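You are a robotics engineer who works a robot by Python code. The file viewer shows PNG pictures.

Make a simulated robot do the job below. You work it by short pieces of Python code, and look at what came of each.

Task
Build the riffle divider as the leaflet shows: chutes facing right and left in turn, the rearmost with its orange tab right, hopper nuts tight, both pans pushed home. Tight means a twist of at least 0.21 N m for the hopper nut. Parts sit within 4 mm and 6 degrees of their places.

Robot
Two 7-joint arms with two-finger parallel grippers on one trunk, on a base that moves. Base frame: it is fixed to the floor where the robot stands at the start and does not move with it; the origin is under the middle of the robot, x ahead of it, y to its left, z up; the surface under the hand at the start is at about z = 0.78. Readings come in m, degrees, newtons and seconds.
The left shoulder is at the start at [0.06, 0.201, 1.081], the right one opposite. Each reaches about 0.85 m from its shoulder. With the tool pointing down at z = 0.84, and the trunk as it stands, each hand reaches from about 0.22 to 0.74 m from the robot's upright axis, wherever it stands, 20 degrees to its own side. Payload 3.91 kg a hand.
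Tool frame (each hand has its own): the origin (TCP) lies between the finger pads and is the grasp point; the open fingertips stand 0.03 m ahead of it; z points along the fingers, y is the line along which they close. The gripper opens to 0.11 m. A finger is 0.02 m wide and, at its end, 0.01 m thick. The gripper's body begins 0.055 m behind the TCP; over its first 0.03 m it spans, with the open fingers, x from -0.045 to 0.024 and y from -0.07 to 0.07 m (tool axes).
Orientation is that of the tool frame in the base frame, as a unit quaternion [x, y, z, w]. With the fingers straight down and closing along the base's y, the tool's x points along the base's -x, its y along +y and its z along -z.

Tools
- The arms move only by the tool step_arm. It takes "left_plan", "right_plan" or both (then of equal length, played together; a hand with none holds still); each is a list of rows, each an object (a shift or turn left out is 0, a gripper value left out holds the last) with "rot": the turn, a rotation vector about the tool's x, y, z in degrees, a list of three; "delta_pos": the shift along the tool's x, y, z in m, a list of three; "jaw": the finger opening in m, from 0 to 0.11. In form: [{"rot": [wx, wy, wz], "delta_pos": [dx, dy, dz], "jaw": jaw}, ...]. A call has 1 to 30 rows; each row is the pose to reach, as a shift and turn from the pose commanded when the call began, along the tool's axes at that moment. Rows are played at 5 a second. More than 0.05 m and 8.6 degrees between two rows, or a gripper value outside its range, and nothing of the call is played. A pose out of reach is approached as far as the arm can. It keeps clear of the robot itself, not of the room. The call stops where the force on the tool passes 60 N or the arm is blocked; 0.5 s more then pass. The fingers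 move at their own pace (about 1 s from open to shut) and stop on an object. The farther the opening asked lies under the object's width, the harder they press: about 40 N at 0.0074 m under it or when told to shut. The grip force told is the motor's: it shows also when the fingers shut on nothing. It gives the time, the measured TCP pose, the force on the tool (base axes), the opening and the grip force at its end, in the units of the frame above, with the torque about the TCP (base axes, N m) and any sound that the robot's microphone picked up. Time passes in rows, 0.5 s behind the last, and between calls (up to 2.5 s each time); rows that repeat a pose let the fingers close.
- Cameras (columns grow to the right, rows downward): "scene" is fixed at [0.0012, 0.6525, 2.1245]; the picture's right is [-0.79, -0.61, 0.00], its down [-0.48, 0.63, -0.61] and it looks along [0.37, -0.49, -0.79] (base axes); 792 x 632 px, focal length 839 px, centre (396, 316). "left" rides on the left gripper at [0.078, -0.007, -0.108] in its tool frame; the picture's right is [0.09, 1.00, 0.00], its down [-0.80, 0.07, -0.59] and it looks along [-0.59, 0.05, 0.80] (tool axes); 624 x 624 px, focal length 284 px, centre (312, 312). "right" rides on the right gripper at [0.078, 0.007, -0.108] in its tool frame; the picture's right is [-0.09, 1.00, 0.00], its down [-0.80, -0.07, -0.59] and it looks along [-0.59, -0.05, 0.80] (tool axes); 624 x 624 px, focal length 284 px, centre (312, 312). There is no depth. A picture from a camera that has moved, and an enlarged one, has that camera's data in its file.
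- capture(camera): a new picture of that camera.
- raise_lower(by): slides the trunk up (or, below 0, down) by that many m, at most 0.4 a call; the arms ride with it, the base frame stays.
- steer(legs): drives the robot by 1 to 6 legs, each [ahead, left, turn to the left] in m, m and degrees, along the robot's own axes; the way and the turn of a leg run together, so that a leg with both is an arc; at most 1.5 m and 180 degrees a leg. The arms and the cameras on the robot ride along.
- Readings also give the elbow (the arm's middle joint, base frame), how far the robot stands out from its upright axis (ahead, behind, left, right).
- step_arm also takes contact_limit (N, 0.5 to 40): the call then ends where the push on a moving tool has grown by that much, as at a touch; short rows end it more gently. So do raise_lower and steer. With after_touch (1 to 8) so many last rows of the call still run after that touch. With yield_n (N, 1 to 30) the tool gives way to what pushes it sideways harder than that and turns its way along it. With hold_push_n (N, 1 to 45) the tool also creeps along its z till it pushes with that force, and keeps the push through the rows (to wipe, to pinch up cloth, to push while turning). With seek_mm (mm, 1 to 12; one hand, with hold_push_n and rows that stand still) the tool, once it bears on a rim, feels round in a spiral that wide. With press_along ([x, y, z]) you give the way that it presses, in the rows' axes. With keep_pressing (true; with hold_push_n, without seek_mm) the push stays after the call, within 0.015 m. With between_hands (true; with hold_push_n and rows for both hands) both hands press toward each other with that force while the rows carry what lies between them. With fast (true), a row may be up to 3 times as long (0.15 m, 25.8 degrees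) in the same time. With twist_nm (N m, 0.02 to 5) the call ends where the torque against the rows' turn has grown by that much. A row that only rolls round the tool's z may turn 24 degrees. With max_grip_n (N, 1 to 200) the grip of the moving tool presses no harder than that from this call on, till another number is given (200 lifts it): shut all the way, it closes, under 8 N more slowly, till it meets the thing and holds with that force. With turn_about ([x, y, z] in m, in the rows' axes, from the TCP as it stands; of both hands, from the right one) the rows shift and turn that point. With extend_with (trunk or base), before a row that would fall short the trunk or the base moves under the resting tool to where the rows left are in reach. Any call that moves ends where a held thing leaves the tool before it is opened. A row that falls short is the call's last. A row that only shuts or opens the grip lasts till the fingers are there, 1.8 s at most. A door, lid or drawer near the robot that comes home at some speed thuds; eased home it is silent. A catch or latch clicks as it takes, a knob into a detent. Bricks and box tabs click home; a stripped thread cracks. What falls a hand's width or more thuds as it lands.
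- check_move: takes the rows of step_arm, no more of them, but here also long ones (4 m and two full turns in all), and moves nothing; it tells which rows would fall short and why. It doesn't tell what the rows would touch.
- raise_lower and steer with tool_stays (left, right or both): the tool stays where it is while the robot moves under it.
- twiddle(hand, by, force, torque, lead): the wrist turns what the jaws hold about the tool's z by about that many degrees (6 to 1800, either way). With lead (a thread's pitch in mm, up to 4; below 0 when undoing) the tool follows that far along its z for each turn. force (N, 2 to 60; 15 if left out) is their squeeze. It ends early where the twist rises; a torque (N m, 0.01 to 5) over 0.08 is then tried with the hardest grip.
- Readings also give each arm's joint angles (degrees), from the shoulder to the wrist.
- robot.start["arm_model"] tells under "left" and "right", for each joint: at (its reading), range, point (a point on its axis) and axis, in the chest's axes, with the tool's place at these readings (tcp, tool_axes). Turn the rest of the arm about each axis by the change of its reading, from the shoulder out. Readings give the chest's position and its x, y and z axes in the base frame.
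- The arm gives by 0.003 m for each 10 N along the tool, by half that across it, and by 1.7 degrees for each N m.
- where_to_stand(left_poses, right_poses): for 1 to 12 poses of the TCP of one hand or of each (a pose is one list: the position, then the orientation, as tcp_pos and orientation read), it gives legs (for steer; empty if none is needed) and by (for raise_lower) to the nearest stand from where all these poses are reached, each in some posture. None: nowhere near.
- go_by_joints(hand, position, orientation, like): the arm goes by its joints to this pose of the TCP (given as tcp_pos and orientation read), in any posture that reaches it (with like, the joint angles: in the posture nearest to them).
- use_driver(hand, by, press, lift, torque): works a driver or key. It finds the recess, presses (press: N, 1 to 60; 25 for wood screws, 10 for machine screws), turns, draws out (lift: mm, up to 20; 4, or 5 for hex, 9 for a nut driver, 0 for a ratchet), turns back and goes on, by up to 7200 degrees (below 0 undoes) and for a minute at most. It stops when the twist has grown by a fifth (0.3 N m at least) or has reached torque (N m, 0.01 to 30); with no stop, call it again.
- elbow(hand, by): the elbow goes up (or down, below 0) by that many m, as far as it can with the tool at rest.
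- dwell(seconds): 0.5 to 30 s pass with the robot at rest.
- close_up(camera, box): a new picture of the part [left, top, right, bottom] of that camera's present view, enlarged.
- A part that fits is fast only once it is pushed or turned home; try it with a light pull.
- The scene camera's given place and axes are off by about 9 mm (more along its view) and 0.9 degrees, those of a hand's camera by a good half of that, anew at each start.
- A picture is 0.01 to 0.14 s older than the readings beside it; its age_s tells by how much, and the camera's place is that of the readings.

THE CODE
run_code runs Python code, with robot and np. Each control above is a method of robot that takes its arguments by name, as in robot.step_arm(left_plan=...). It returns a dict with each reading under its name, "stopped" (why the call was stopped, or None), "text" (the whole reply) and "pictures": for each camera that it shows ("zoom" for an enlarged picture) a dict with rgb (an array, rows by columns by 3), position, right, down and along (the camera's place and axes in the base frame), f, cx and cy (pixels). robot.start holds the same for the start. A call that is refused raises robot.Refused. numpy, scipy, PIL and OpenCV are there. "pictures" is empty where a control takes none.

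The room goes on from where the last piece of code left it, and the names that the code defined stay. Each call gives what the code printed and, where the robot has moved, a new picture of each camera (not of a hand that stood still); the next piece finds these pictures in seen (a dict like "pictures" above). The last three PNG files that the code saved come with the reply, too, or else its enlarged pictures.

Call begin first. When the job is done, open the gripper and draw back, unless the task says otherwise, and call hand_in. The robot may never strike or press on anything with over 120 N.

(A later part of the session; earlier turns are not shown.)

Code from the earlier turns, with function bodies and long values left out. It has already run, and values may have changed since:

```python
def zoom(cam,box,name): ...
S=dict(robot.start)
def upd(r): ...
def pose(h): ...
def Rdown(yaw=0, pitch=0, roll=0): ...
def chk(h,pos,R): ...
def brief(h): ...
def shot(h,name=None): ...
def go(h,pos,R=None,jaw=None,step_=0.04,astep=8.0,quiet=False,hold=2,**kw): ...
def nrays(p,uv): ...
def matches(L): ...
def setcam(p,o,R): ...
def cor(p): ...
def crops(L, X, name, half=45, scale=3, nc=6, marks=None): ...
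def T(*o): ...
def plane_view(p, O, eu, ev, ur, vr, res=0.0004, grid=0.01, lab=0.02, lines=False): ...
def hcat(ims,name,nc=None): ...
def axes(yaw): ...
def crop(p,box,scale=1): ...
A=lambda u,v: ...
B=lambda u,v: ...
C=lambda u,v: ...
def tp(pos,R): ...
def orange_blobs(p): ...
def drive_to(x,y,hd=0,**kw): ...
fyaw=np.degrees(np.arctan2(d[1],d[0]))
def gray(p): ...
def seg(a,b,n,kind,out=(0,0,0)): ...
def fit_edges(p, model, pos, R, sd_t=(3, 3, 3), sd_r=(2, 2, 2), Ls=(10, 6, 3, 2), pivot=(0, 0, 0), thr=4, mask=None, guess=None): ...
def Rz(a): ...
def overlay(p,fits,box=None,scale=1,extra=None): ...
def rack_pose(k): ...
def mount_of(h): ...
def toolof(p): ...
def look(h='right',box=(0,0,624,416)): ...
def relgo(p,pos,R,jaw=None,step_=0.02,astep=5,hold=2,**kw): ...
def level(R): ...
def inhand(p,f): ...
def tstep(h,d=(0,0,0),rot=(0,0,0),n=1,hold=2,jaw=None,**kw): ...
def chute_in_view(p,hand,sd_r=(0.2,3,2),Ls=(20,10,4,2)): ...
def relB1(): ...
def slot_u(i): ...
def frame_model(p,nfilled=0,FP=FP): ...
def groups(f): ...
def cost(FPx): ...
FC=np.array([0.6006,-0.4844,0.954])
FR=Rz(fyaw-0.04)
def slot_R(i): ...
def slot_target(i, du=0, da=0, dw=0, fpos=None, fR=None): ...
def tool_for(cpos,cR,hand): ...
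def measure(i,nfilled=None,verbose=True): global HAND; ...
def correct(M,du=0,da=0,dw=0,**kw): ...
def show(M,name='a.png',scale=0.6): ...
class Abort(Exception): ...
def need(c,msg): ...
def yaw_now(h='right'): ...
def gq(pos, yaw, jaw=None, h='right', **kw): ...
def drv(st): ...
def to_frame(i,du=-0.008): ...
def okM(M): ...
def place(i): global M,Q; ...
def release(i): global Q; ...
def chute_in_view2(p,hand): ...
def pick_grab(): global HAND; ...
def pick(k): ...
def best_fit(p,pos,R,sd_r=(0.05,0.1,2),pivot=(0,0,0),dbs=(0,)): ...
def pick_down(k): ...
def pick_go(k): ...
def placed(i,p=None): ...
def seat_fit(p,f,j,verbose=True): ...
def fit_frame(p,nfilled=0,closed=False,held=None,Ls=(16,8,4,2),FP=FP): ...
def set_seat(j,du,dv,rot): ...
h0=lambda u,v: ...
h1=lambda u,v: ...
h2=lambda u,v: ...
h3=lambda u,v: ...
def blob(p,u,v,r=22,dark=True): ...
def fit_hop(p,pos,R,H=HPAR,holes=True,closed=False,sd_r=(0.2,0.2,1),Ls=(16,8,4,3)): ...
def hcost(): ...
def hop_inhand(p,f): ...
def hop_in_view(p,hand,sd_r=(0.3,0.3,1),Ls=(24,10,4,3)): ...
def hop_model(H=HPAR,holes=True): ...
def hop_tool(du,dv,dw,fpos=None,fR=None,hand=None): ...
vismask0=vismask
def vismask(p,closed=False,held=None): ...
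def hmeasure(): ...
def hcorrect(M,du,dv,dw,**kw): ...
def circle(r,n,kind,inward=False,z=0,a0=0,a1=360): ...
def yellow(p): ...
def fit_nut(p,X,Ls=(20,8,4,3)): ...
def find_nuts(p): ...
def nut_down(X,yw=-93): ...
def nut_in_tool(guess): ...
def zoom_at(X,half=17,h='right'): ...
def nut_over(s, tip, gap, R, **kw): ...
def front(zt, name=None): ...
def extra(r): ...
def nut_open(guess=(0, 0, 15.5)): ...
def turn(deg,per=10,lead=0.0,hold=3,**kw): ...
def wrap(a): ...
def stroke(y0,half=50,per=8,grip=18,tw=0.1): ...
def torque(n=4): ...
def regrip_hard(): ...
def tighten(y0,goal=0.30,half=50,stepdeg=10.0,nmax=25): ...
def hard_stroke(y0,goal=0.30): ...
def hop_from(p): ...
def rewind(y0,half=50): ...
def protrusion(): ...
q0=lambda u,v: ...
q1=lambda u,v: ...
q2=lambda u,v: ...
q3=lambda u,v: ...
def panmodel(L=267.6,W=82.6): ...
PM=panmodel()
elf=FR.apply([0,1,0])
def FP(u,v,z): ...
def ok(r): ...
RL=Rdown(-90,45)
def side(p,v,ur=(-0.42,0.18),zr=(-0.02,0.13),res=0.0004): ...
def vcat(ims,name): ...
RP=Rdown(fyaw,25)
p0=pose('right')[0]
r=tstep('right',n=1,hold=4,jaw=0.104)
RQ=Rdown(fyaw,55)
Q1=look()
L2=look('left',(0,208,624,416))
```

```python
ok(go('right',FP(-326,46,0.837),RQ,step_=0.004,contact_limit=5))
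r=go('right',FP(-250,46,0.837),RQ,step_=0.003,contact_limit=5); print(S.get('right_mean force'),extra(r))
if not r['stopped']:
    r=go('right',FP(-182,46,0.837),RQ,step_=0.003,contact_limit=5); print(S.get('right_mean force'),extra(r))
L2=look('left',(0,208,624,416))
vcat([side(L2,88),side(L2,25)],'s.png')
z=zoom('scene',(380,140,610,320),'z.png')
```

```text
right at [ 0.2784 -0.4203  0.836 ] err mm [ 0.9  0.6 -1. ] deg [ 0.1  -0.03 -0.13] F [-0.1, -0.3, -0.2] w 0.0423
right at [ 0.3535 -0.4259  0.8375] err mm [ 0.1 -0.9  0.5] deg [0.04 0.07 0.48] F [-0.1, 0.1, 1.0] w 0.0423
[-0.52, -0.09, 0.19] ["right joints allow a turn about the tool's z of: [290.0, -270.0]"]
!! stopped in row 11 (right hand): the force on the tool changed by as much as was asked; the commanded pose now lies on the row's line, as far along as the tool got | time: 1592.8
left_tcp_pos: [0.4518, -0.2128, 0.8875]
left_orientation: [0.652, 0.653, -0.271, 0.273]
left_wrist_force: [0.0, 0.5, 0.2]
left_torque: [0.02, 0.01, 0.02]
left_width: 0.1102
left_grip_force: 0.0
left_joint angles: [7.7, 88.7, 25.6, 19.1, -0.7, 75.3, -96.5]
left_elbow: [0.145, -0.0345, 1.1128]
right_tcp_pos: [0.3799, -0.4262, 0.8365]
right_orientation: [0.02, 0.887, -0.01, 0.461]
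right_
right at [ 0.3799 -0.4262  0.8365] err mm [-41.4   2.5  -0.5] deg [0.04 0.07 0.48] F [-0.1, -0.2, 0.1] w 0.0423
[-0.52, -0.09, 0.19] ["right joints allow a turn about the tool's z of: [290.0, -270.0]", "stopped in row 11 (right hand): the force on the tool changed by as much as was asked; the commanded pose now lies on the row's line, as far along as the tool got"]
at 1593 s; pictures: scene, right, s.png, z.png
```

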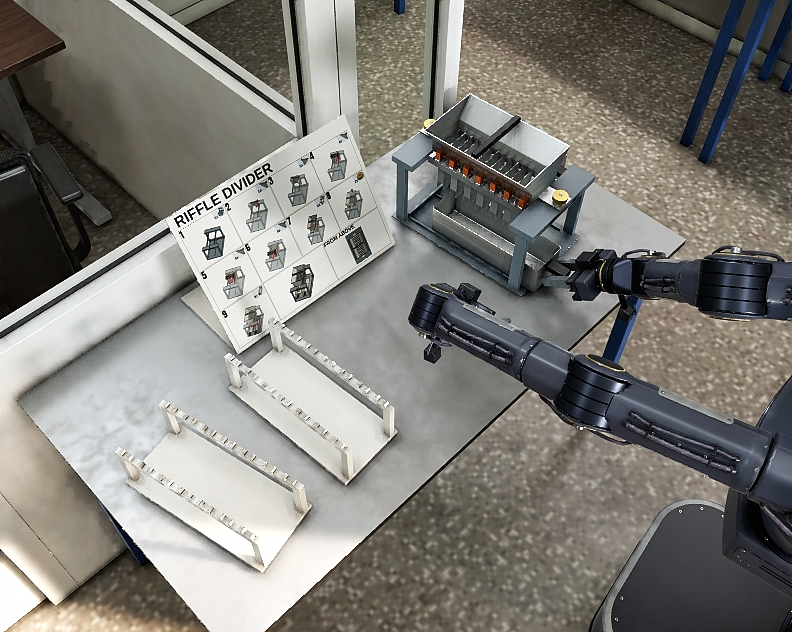

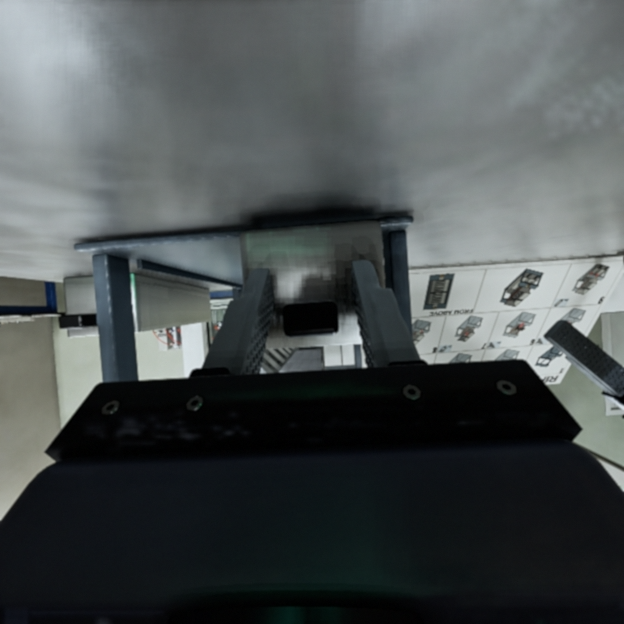

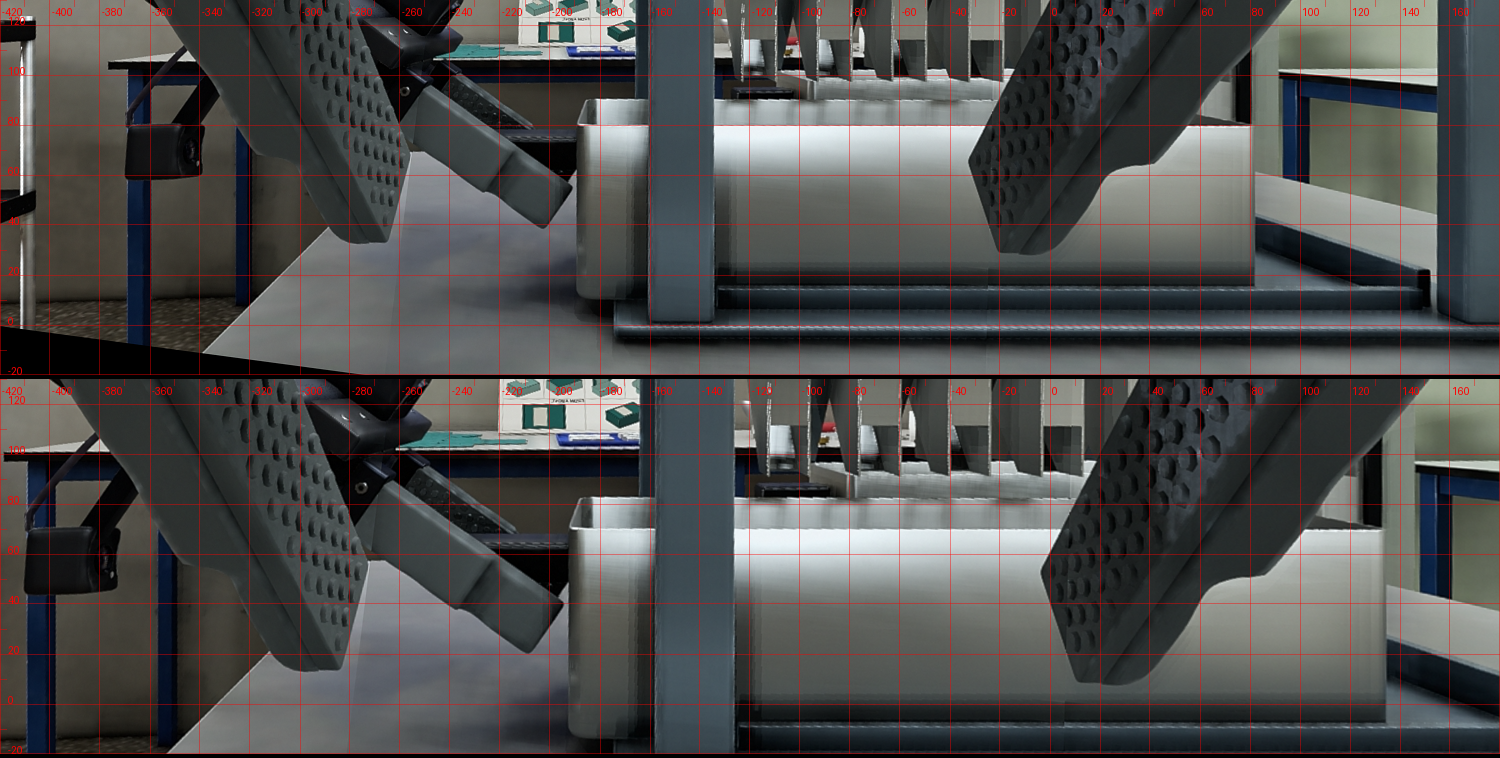

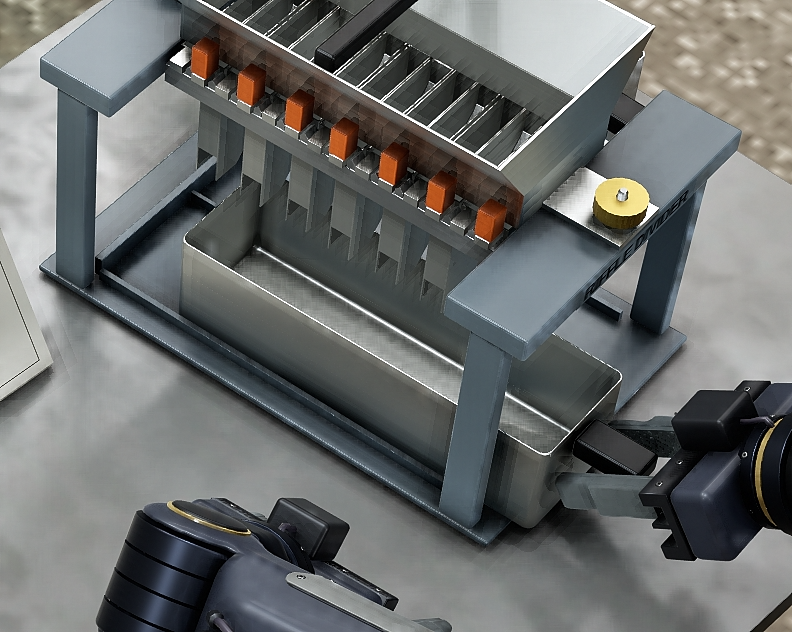

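```python
def uv_(h='right'):
    d=FR.inv().apply(pose(h)[0]-FC)*1000; return np.round([d[0],d[1],pose(h)[0][2]*1000],1)
def push(d,st,lim,R=None):
    R=pose('right')[1]
    n=int(round(abs(d)/st)); 
    r=tstep('right',d=R.inv().apply(FR.apply([d,0,0])),n=n,hold=2,contact_limit=lim)
    print(uv_(),S['right_wrist_force'],S.get('right_mean force'),[x for x in extra(r) if 'joints allow' not in x and 'stopped in' not in x]); return r
print(uv_())
r=push(0.044,0.002,6)
L2=look('left',(0,208,624,416))
vcat([side(L2,88)],'s.png')
z=zoom('scene',(385,160,485,240),'z.png')
```

```text
[-223.5   46.2  836.5]
stopped: stopped in row 17 (right hand): the force on the tool changed by as much as was asked; the commanded pose now lies on the row's line, as far along as the tool got
[-192.2   45.3  836.7] [-0.1, 0.5, -0.4] [-0.52, -0.09, 0.19] []
at 1597 s; pictures: scene, right, s.png, z.png
```

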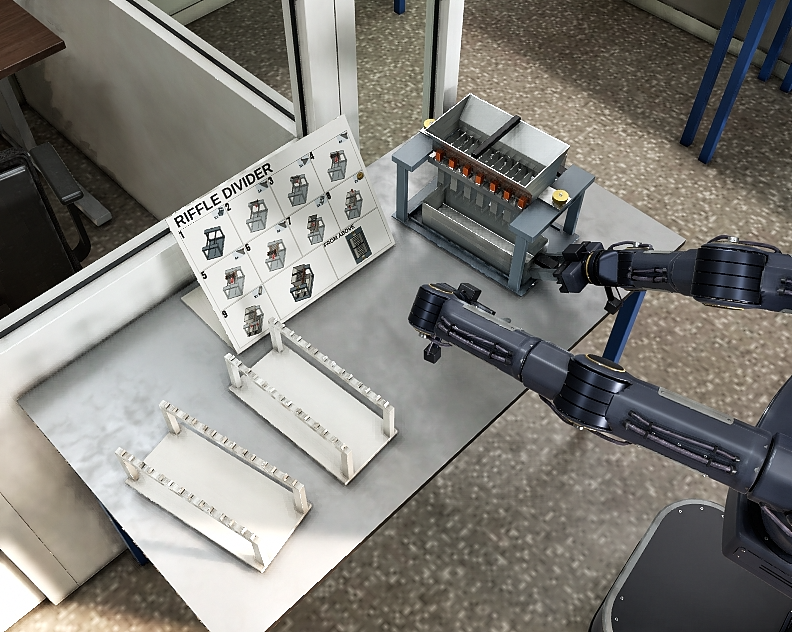

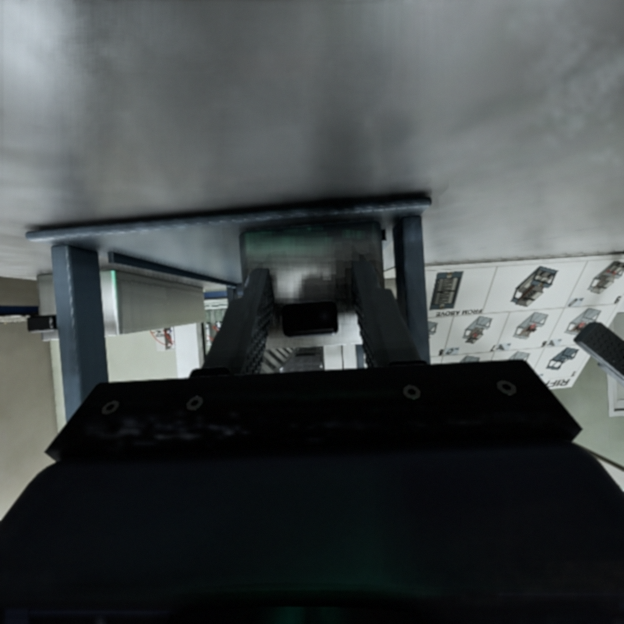

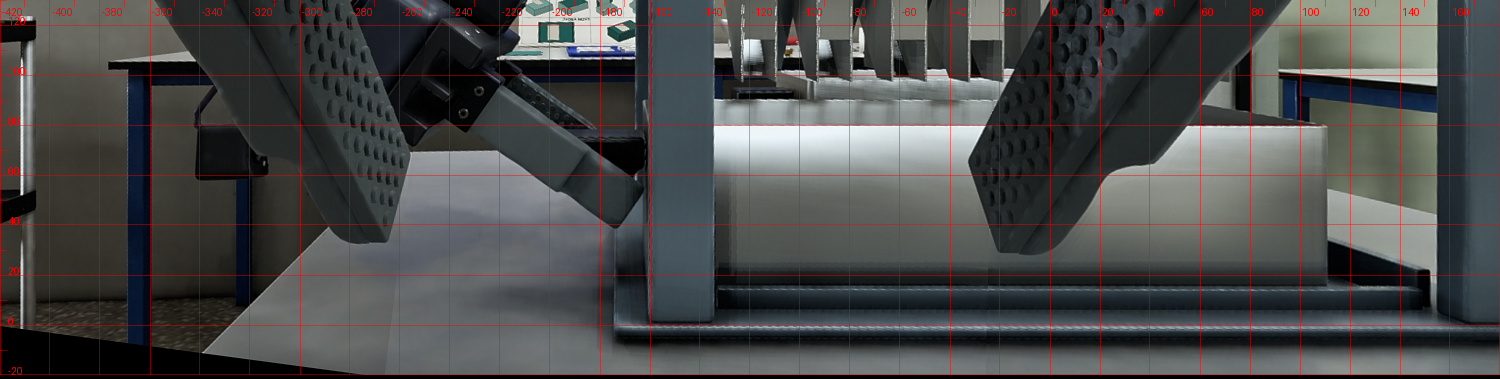

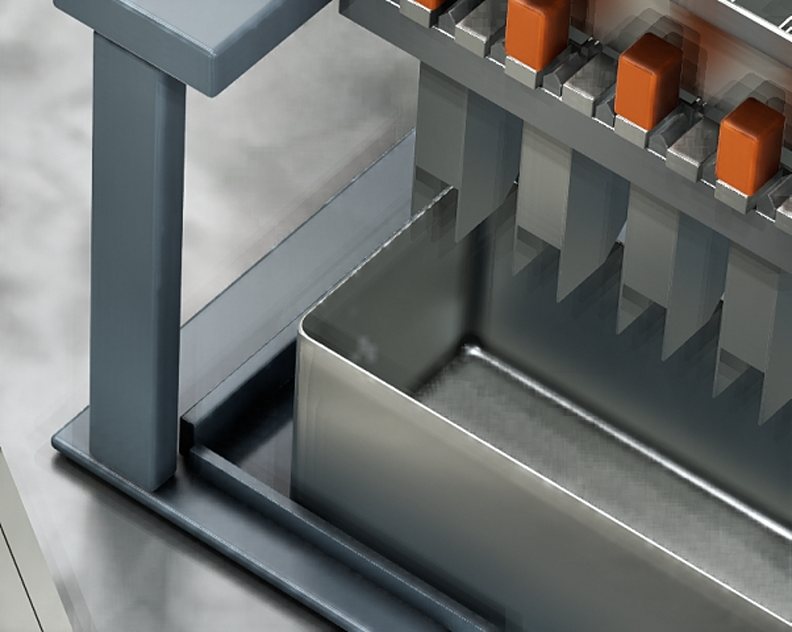

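```python
def creep(umax,st=0.001,fl=4.0):
    while uv_()[0]<umax:
        R=pose('right')[1]
        r=tstep('right',d=R.inv().apply(FR.apply([st,0,0])),n=max(1,int(round(st/0.001))),hold=4,contact_limit=12)
        if r['stopped']: r=upd(robot.dwell(seconds=0.8))
        F=FR.inv().apply(S['right_mean force'])
        print(uv_(),np.round(F,1),[x for x in extra(r) if 'joints allow' not in x and 'stopped in' not in x])
        if F[0]<-fl: return True
    return False
if not creep(-174,0.005): print(creep(-158,0.001))
L2=look('left',(0,208,624,416))
vcat([side(L2,88)],'s.png')
z=zoom('scene',(385,160,485,240),'z.png')
```

```text
[-188.6   45.3  837.4] [-0.5  0.1  0. ] []
[-184.7   44.4  836.8] [-0.2 -0.1 -0.3] []
[-179.3   45.1  837.7] [-0.3  0.   0.2] []
[-172.8   45.   837.4] [-0.4 -0.1 -0. ] []
[-171.7   46.1  837.5] [-0.9  0.2  0. ] []
[-171.1   45.6  838.5] [-0.8 -0.   0.1] []
[-170.    44.7  838.2] [-0.9  0.1  0.3] []
[-168.5   46.1  838.5] [-0.5  0.2  0. ] []
[-167.6   44.1  836.9] [-0.1 -0.1  0.1] []
[-167.4   46.4  837.9] [-0.8 -0.3 -0.2] []
[-166.1   44.   837. ] [-0.1 -0.   0. ] []
[-165.5   46.2  837.7] [-0.6 -0.2  0.2] []
[-164.2   46.1  837.4] [-2.8  0.5  0.7] []
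[-164.1   46.1  837.4] [-4.1  0.6  0.4] []
True
at 1617 s; pictures: scene, right, s.png, z.png
```

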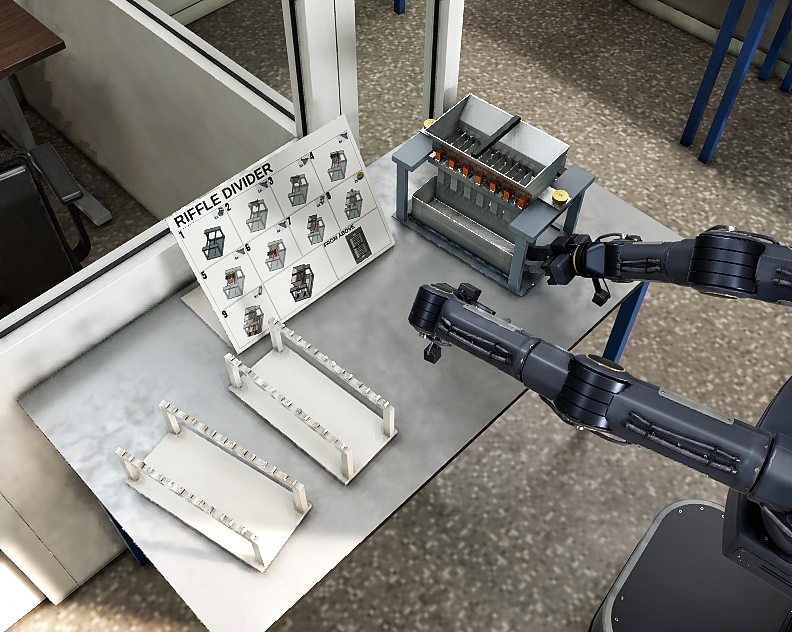

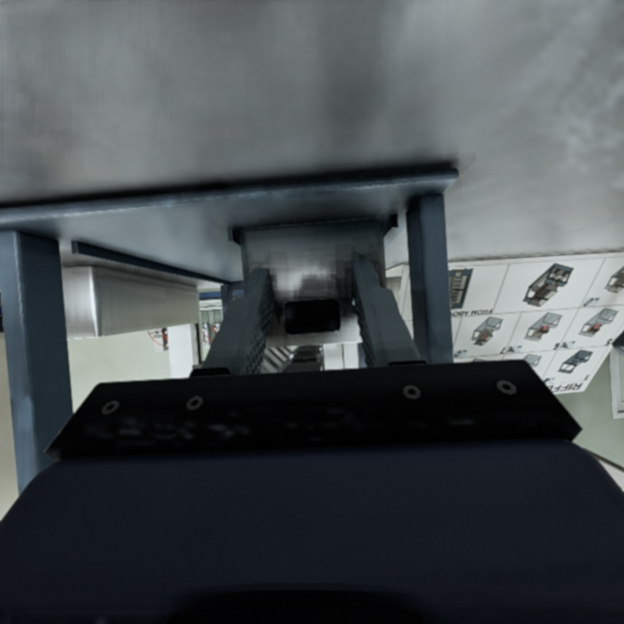

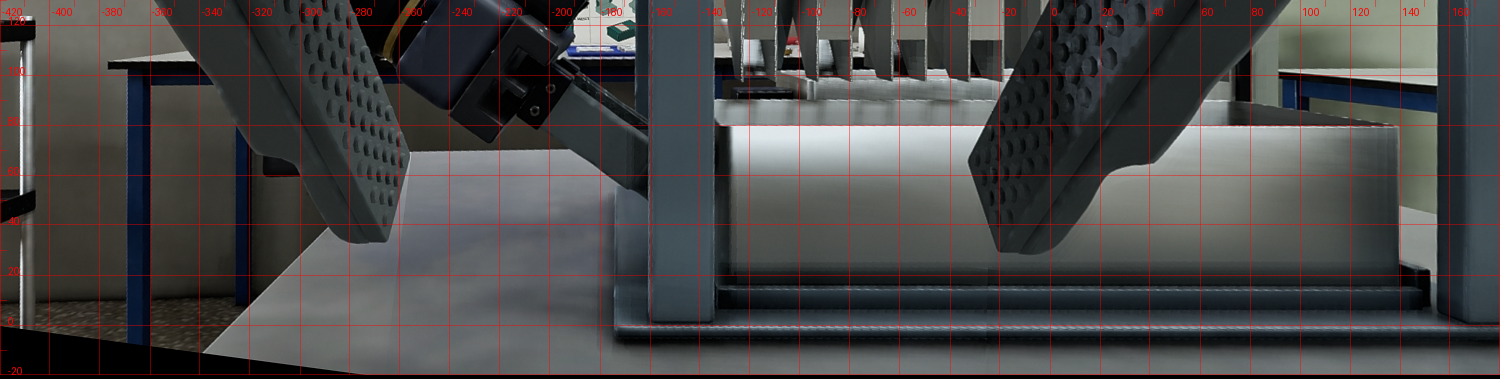

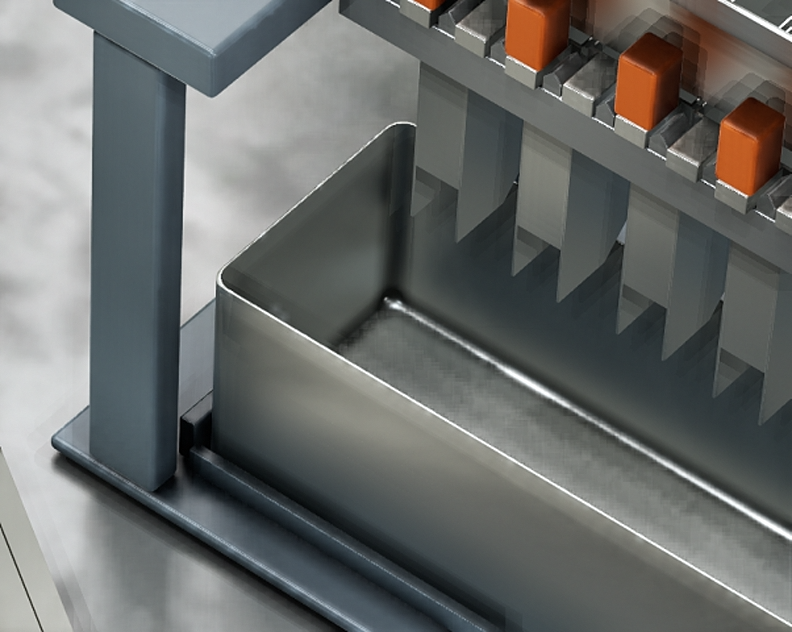

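```python
print(creep(-158,0.001,6.0))
ok(go('right',FP(-250,46,0.845),RQ,step_=0.008))
L2=look('left',(0,208,624,416))
z=zoom('scene',(380,140,610,320),'z.png')
Q2=look()
plane_view(Q2,FP(-134,0,0.78),-elf,np.array([0,0,1.]),(-0.13,0.13),(-0.01,0.1),res=0.0002,lines=True).save('f.png')
ok(go('right',FP(-300,20,1.0),Rdown(fyaw,20),jaw=0.106,step_=0.03,astep=6))
print(S['robot x, y, heading'])
```

```text
[-164.1   46.1  837.4] [-4.1  0.6  0.5] []
[-164.1   46.   837.5] [-7.3  1.6  1.2] []
True
right at [ 0.357  -0.4255  0.8431] err mm [ 3.6 -0.5 -1.9] deg [-0.06 -0.18 -0.08] F [-0.5, 0.3, -0.8] w 0.0423
right at [ 0.3011 -0.4488  1.003 ] err mm [-1.  -0.5  3. ] deg [-0.09 -0.39 -0.46] F [0.1, -0.4, 0.0] w 0.1061
[-0.2436, -0.2789, 0.3]
at 1624 s; pictures: scene, right, z.png, f.png
```

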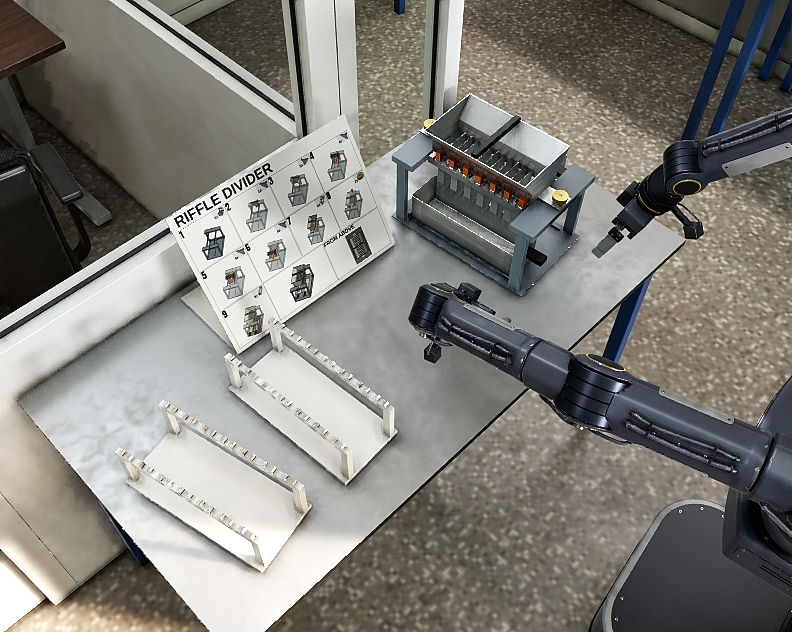

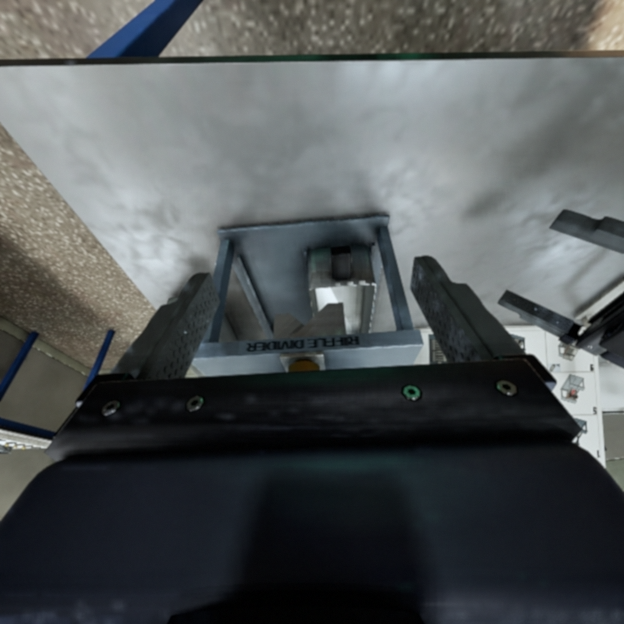

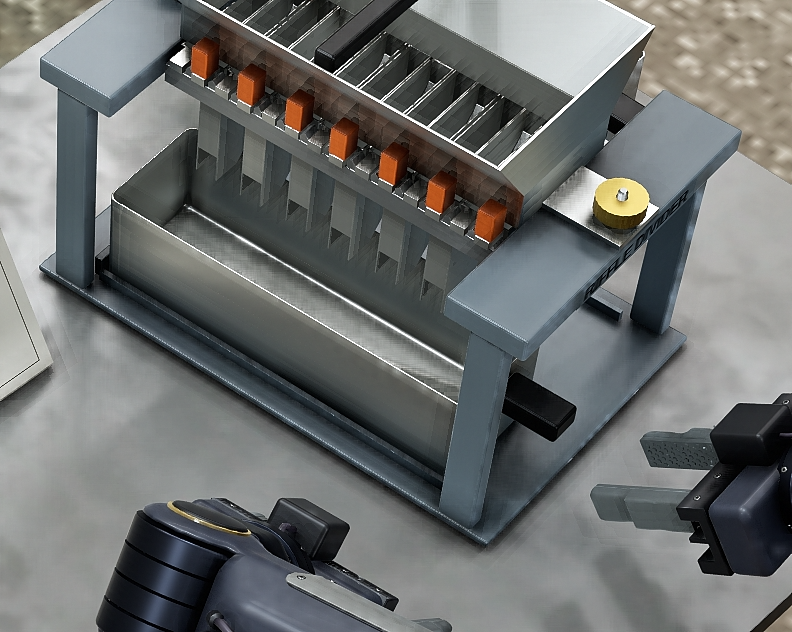

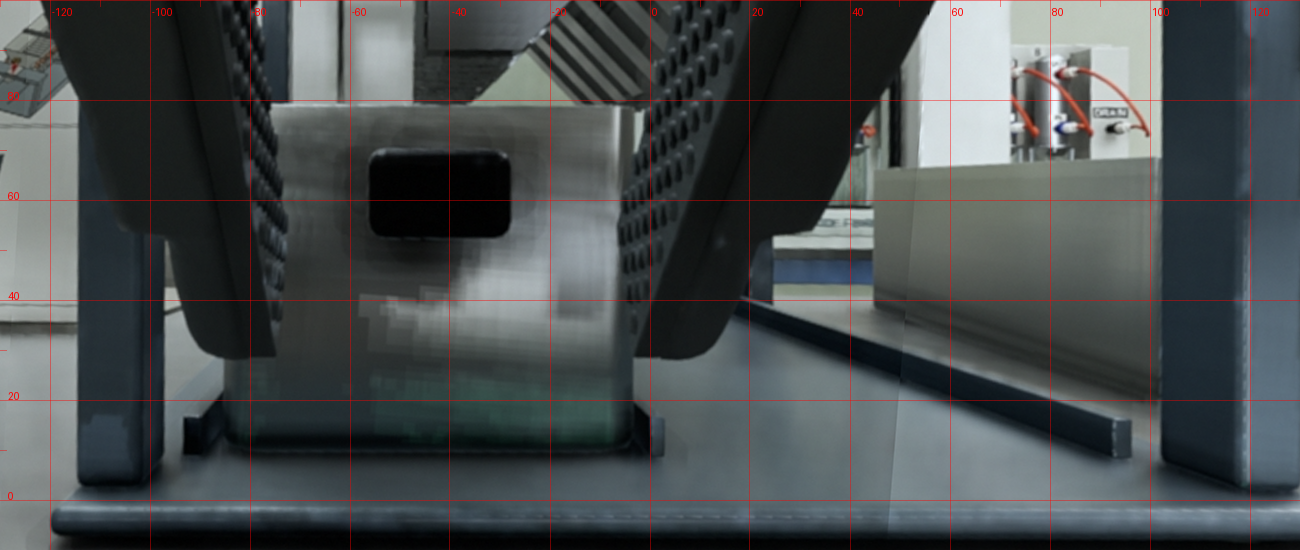

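```python
ok(go('left',np.array([0.42,-0.17,1.02]),RL))
ok(go('left',np.array([0.30,-0.08,1.12]),Rdown(-55,15)))
ok(go('left',np.array([0.04,0.08,1.20]),Rdown(10)))
ok(go('right',np.array([0.25,-0.63,1.08]),Rdown(-8,15)))
r=drive_to(-0.085,-0.36,0)
print([l for l in r['text'].split('\n') if 'stand' in l or 'chest' in l or 'robot' in l])
P2=np.array([0.684,-0.706,0.853]); y2=-7.8; R2=Rz(y2)
g2=P2+R2.apply([-0.035,0,0]); g2[2]=0.839
for pos,R in [(g2,Rdown(y2,25)),(g2+[-0.03,0,0.07],Rdown(y2,25)),(np.array([0.55,-0.70,1.02]),Rdown(y2,10))]: print(chk('right',pos,R))
```

```text
left at [ 0.4211 -0.1679  1.0201] err mm [1.1 2.1 0.1] deg [-0.18 -0.04  0.11] F [-0.3, 0.6, -0.1] w 0.1102
left at [ 0.3    -0.0794  1.1193] err mm [ 0.   0.6 -0.7] deg [ 0.23 -0.16 -0.11] F [0.2, -0.4, 0.0] w 0.1102
left at [0.0386 0.0801 1.1998] err mm [-1.4  0.1 -0.2] deg [0.08 0.35 0.1 ] F [-0.6, -0.5, 0.0] w 0.1102
right at [ 0.2518 -0.6324  1.0765] err mm [ 1.8 -2.4 -3.5] deg [-0.13  0.26  0.34] F [0.5, 1.0, -0.3] w 0.1061
base [-0.0871, -0.3607, -0.2] stop None t 1633.6
['robot x, y, heading: [-0.0871, -0.3607, -0.2]', 'stands out: [0.529, 0.287, 0.431, 0.419]', 'chest position: [-0.0854, -0.3614, 1.1206]', 'chest axes: [[1.0, -0.0009, -0.0016], [0.0009, 1.0, 0.0002], [0.0016, -0.0002, 1.0]]']
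every row is in reach
every row is in reach
every row is in reach
at 1634 s; pictures: scene, right, left
```

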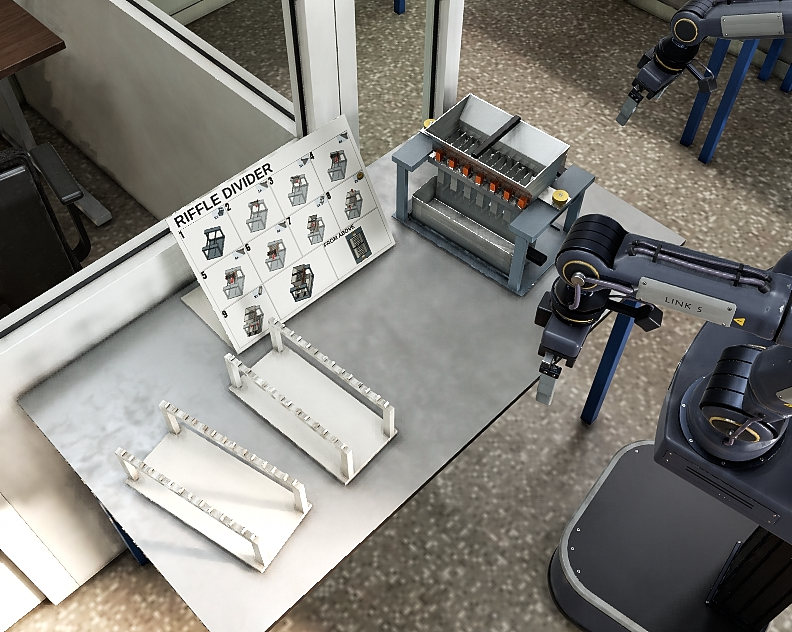

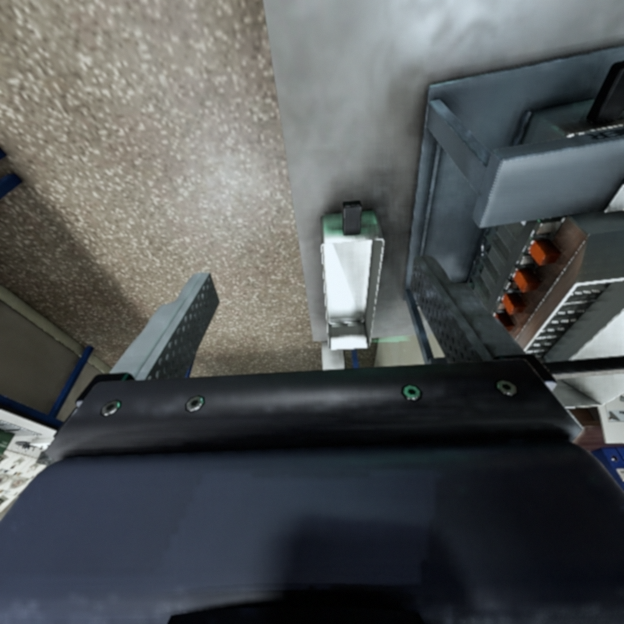

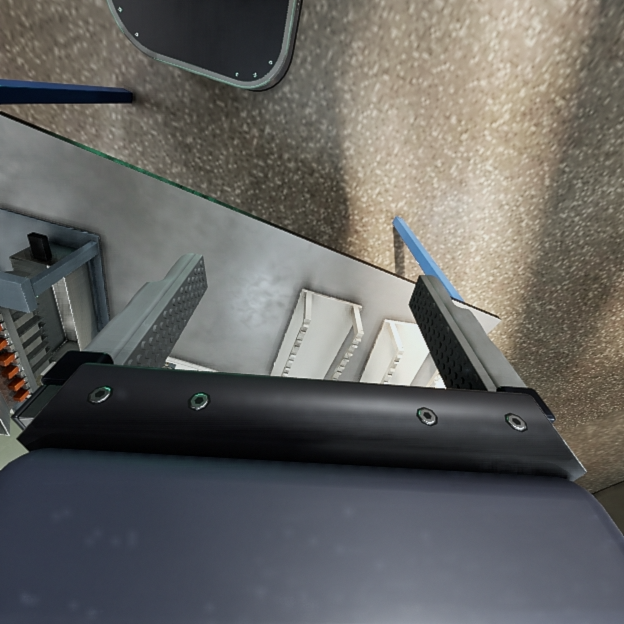

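```python
ok(go('right',np.array([0.59,-0.70,0.99]),Rdown(y2,18),jaw=0.106,step_=0.03)); print(S['right_elbow'],S['right_joint angles'])
D1=look()
f=fit_edges(D1,PM,P2,R2,sd_t=(5,5,2),sd_r=(0.05,0.05,3),Ls=(24,12,6,3,2),mask=vismask0(D1,False))
print(np.round(f['pos'],4),np.round(f['R'].as_euler('ZYX',degrees=True),2),f['n'],round(f['rms'],2))
overlay(D1,[f],scale=0.7).save('o.png')
```

```text
right at [ 0.5908 -0.7     0.9892] err mm [ 0.8  0.  -0.8] deg [-0.16  0.01 -0.01] F [-1.0, -0.2, 0.5] w 0.1061
[0.2367, -0.6722, 1.3004] [8.1, 52.3, -3.7, 56.9, -19.9, 50.1, 4.9]
[ 0.6821 -0.7064  0.8528] [-7.96 -0.    0.  ] 63 0.18
at 1636 s; pictures: scene, right, o.png
```

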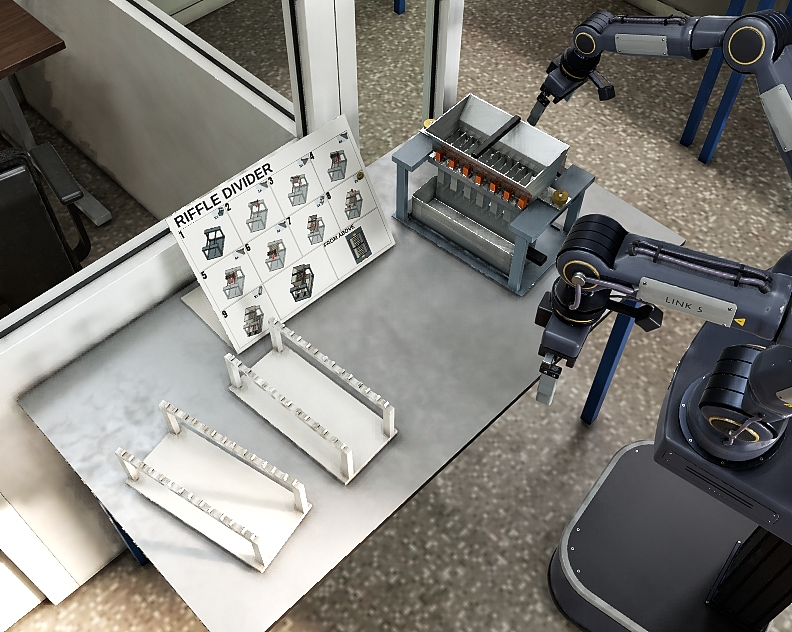

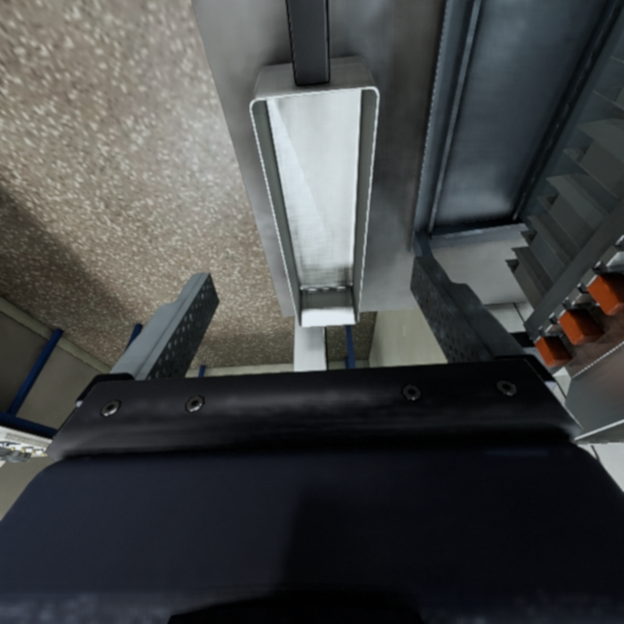

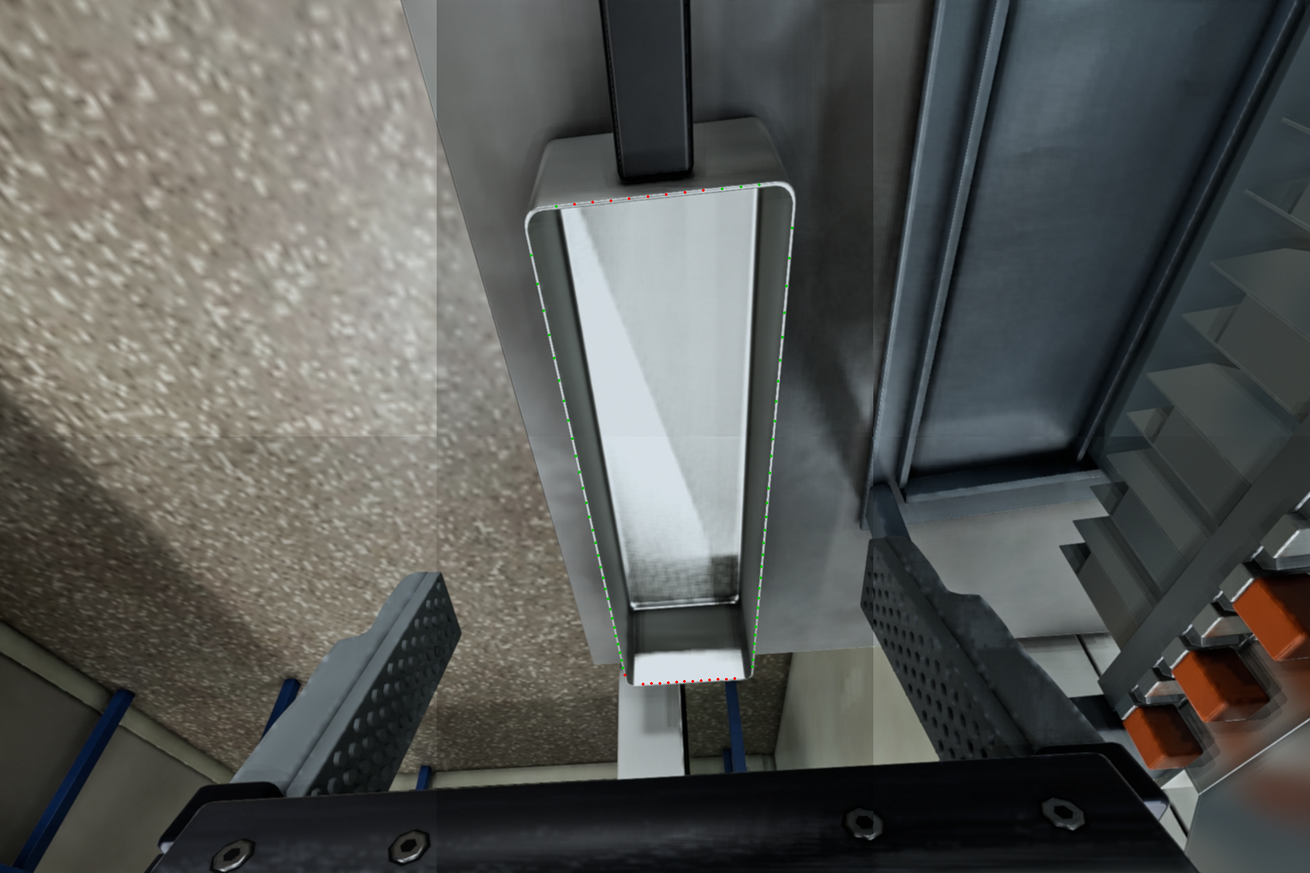

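```python
P2=np.array([0.6821,-0.7064,0.853]); y2=-7.96; R2=Rz(y2)
Rg2=Rdown(y2,25); g2=P2+R2.apply([-0.040,0,0]); g2[2]=0.839; zt=Rg2.apply([0,0,1])
ok(go('right',g2-0.07*zt,Rg2,jaw=0.106,step_=0.02,contact_limit=8)); print(S['right_elbow'])
D2=look()
f=fit_edges(D2,PM,P2,R2,sd_t=(3,3,2),sd_r=(0.05,0.05,2),mask=vismask0(D2,False))
print(np.round(f['pos'],4),np.round(f['R'].as_euler('ZYX',degrees=True),2),f['n'],round(f['rms'],2))
overlay(D2,[f],scale=0.5).save('o.png')
need(f['n']>40 and np.linalg.norm(f['pos']-P2)<0.004,'pan not where expected')
P2[:2]=(P2[:2]+f['pos'][:2])/2; g2=P2+R2.apply([-0.040,0,0]); g2[2]=0.839
ok(go('right',g2,Rg2,jaw=0.106,contact_limit=6))
r=tstep('right',n=1,hold=5,jaw=0.07,max_grip_n=40); brief('right'); print(extra(r)); G2=pose('right')
need(0.08<S['right_width']<0.088,'grip width')
ok(go('right',pose('right')[0]+[0,0,0.015],Rg2,step_=0.004))
upd(robot.dwell(seconds=1)); brief('right'); print(S['right_mean force'])
```

```text
right at [ 0.6145 -0.6975  0.9037] err mm [ 1.3 -0.7  1.3] deg [0.09 0.35 0.23] F [-0.1, 0.3, -0.7] w 0.1061
[0.2631, -0.6677, 1.2572]
[ 0.6826 -0.707   0.8518] [-8.01 -0.05  0.  ] 67 0.31
right at [ 0.644  -0.7014  0.8392] err mm [ 1.3 -0.2  0.2] deg [-0.01 -0.14 -0.5 ] F [0.5, 0.2, -0.2] w 0.1061
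right p [ 0.6429 -0.7002  0.8386] F [-0.5, 0.8, 1.2] T [0.05, 0.18, -0.04] w 0.0837 g 39.7 stop None
["right joints allow a turn about the tool's z of: [190.0, -190.0]"]
right at [ 0.6404 -0.7003  0.8537] err mm [-2.5 -0.1  0.1] deg [ 0.33 -0.25  0.05] F [-0.1, 0.0, -2.6] w 0.0837
right p [ 0.6404 -0.7004  0.8536] F [0.1, 0.2, -2.6] T [0.02, 0.06, 0.01] w 0.0837 g 40.0 stop None
[-0.1, 0.23, -2.29]
at 1647 s; pictures: scene, right, o.png
```

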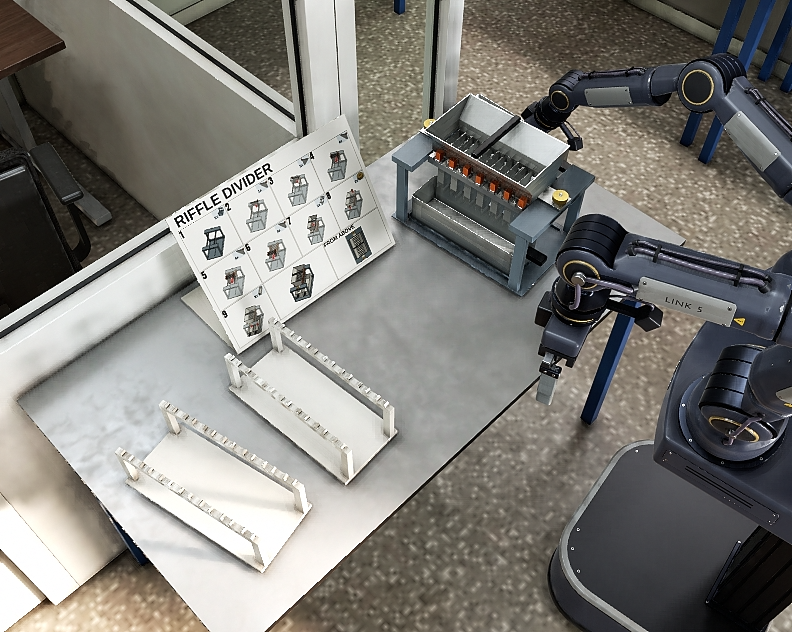

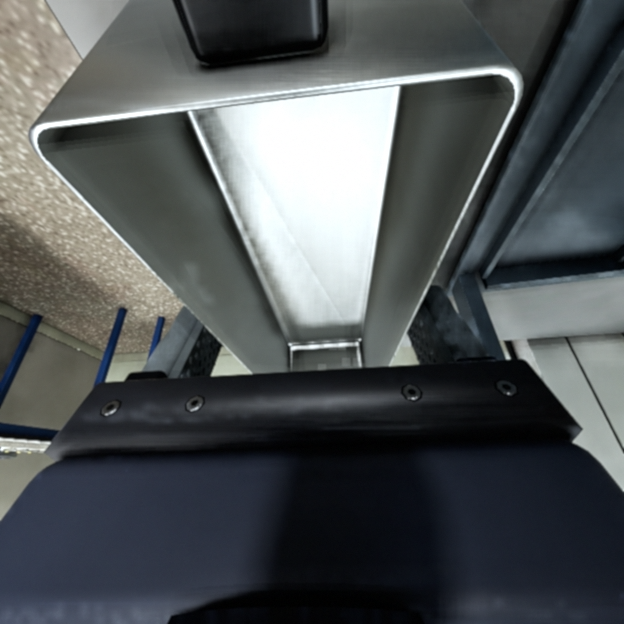

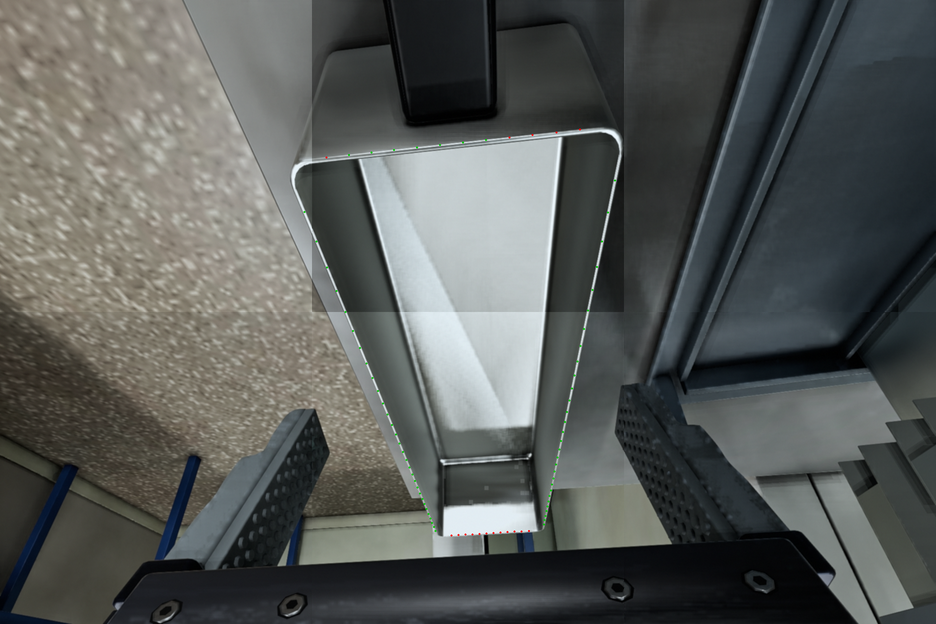

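```python
ok(go('right',np.array([0.60,-0.70,0.872]),Rdown(-6,25),step_=0.01,contact_limit=10))
ok(go('right',np.array([0.42,-0.69,0.875]),Rdown(fyaw,25),step_=0.015))
ok(drive_to(-0.244,-0.36,0)); brief('right')
p=pose('right')[0]
ok(go('right',np.array([0.195,p[1],0.875]),Rdown(fyaw,25),step_=0.015))
ok(drive_to(-0.244,-0.28,0)); brief('right')
ok(go('right',FP(-405,-46.2,0.872),RP,step_=0.015))
print(S['right_elbow'],S['right_joint angles'])
E1=shot('right','e1.png')
```

```text
right at [ 0.6004 -0.6993  0.8727] err mm [0.4 0.7 0.7] deg [-0.42  0.4   0.03] F [1.2, -0.3, -1.9] w 0.0837
right at [ 0.4206 -0.6884  0.8736] err mm [ 0.6  1.6 -1.4] deg [ 0.38 -0.08 -0.27] F [0.8, -0.3, -2.3] w 0.0837
base [-0.2433, -0.3629, 0.6] stop None t 1654.7
right p [ 0.2655 -0.6859  0.874 ] F [0.5, -0.4, -2.1] T [0.0, 0.06, 0.01] w 0.0837 g 40.3 stop None
right at [ 0.1939 -0.6841  0.875 ] err mm [-1.1  1.8  0. ] deg [0.06 0.15 0.12] F [0.0, 0.8, -2.1] w 0.0837
base [-0.2431, -0.2838, -0.4] stop None t 1657.9
right p [ 0.1905 -0.6068  0.8753] F [0.8, -0.2, -2.2] T [0.0, 0.1, 0.03] w 0.0837 g 40.0 stop None
right at [ 0.1929 -0.5085  0.872 ] err mm [-0.8  0.2  0. ] deg [ 0.03  0.4  -0.23] F [0.2, 0.1, -2.2] w 0.0837
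[0.05, -0.4893, 1.3683] [-18.4, 46.8, -30.7, 125.5, -7.7, -14.2, 7.7]
at 1660 s; pictures: scene, right, left, e1.png
```

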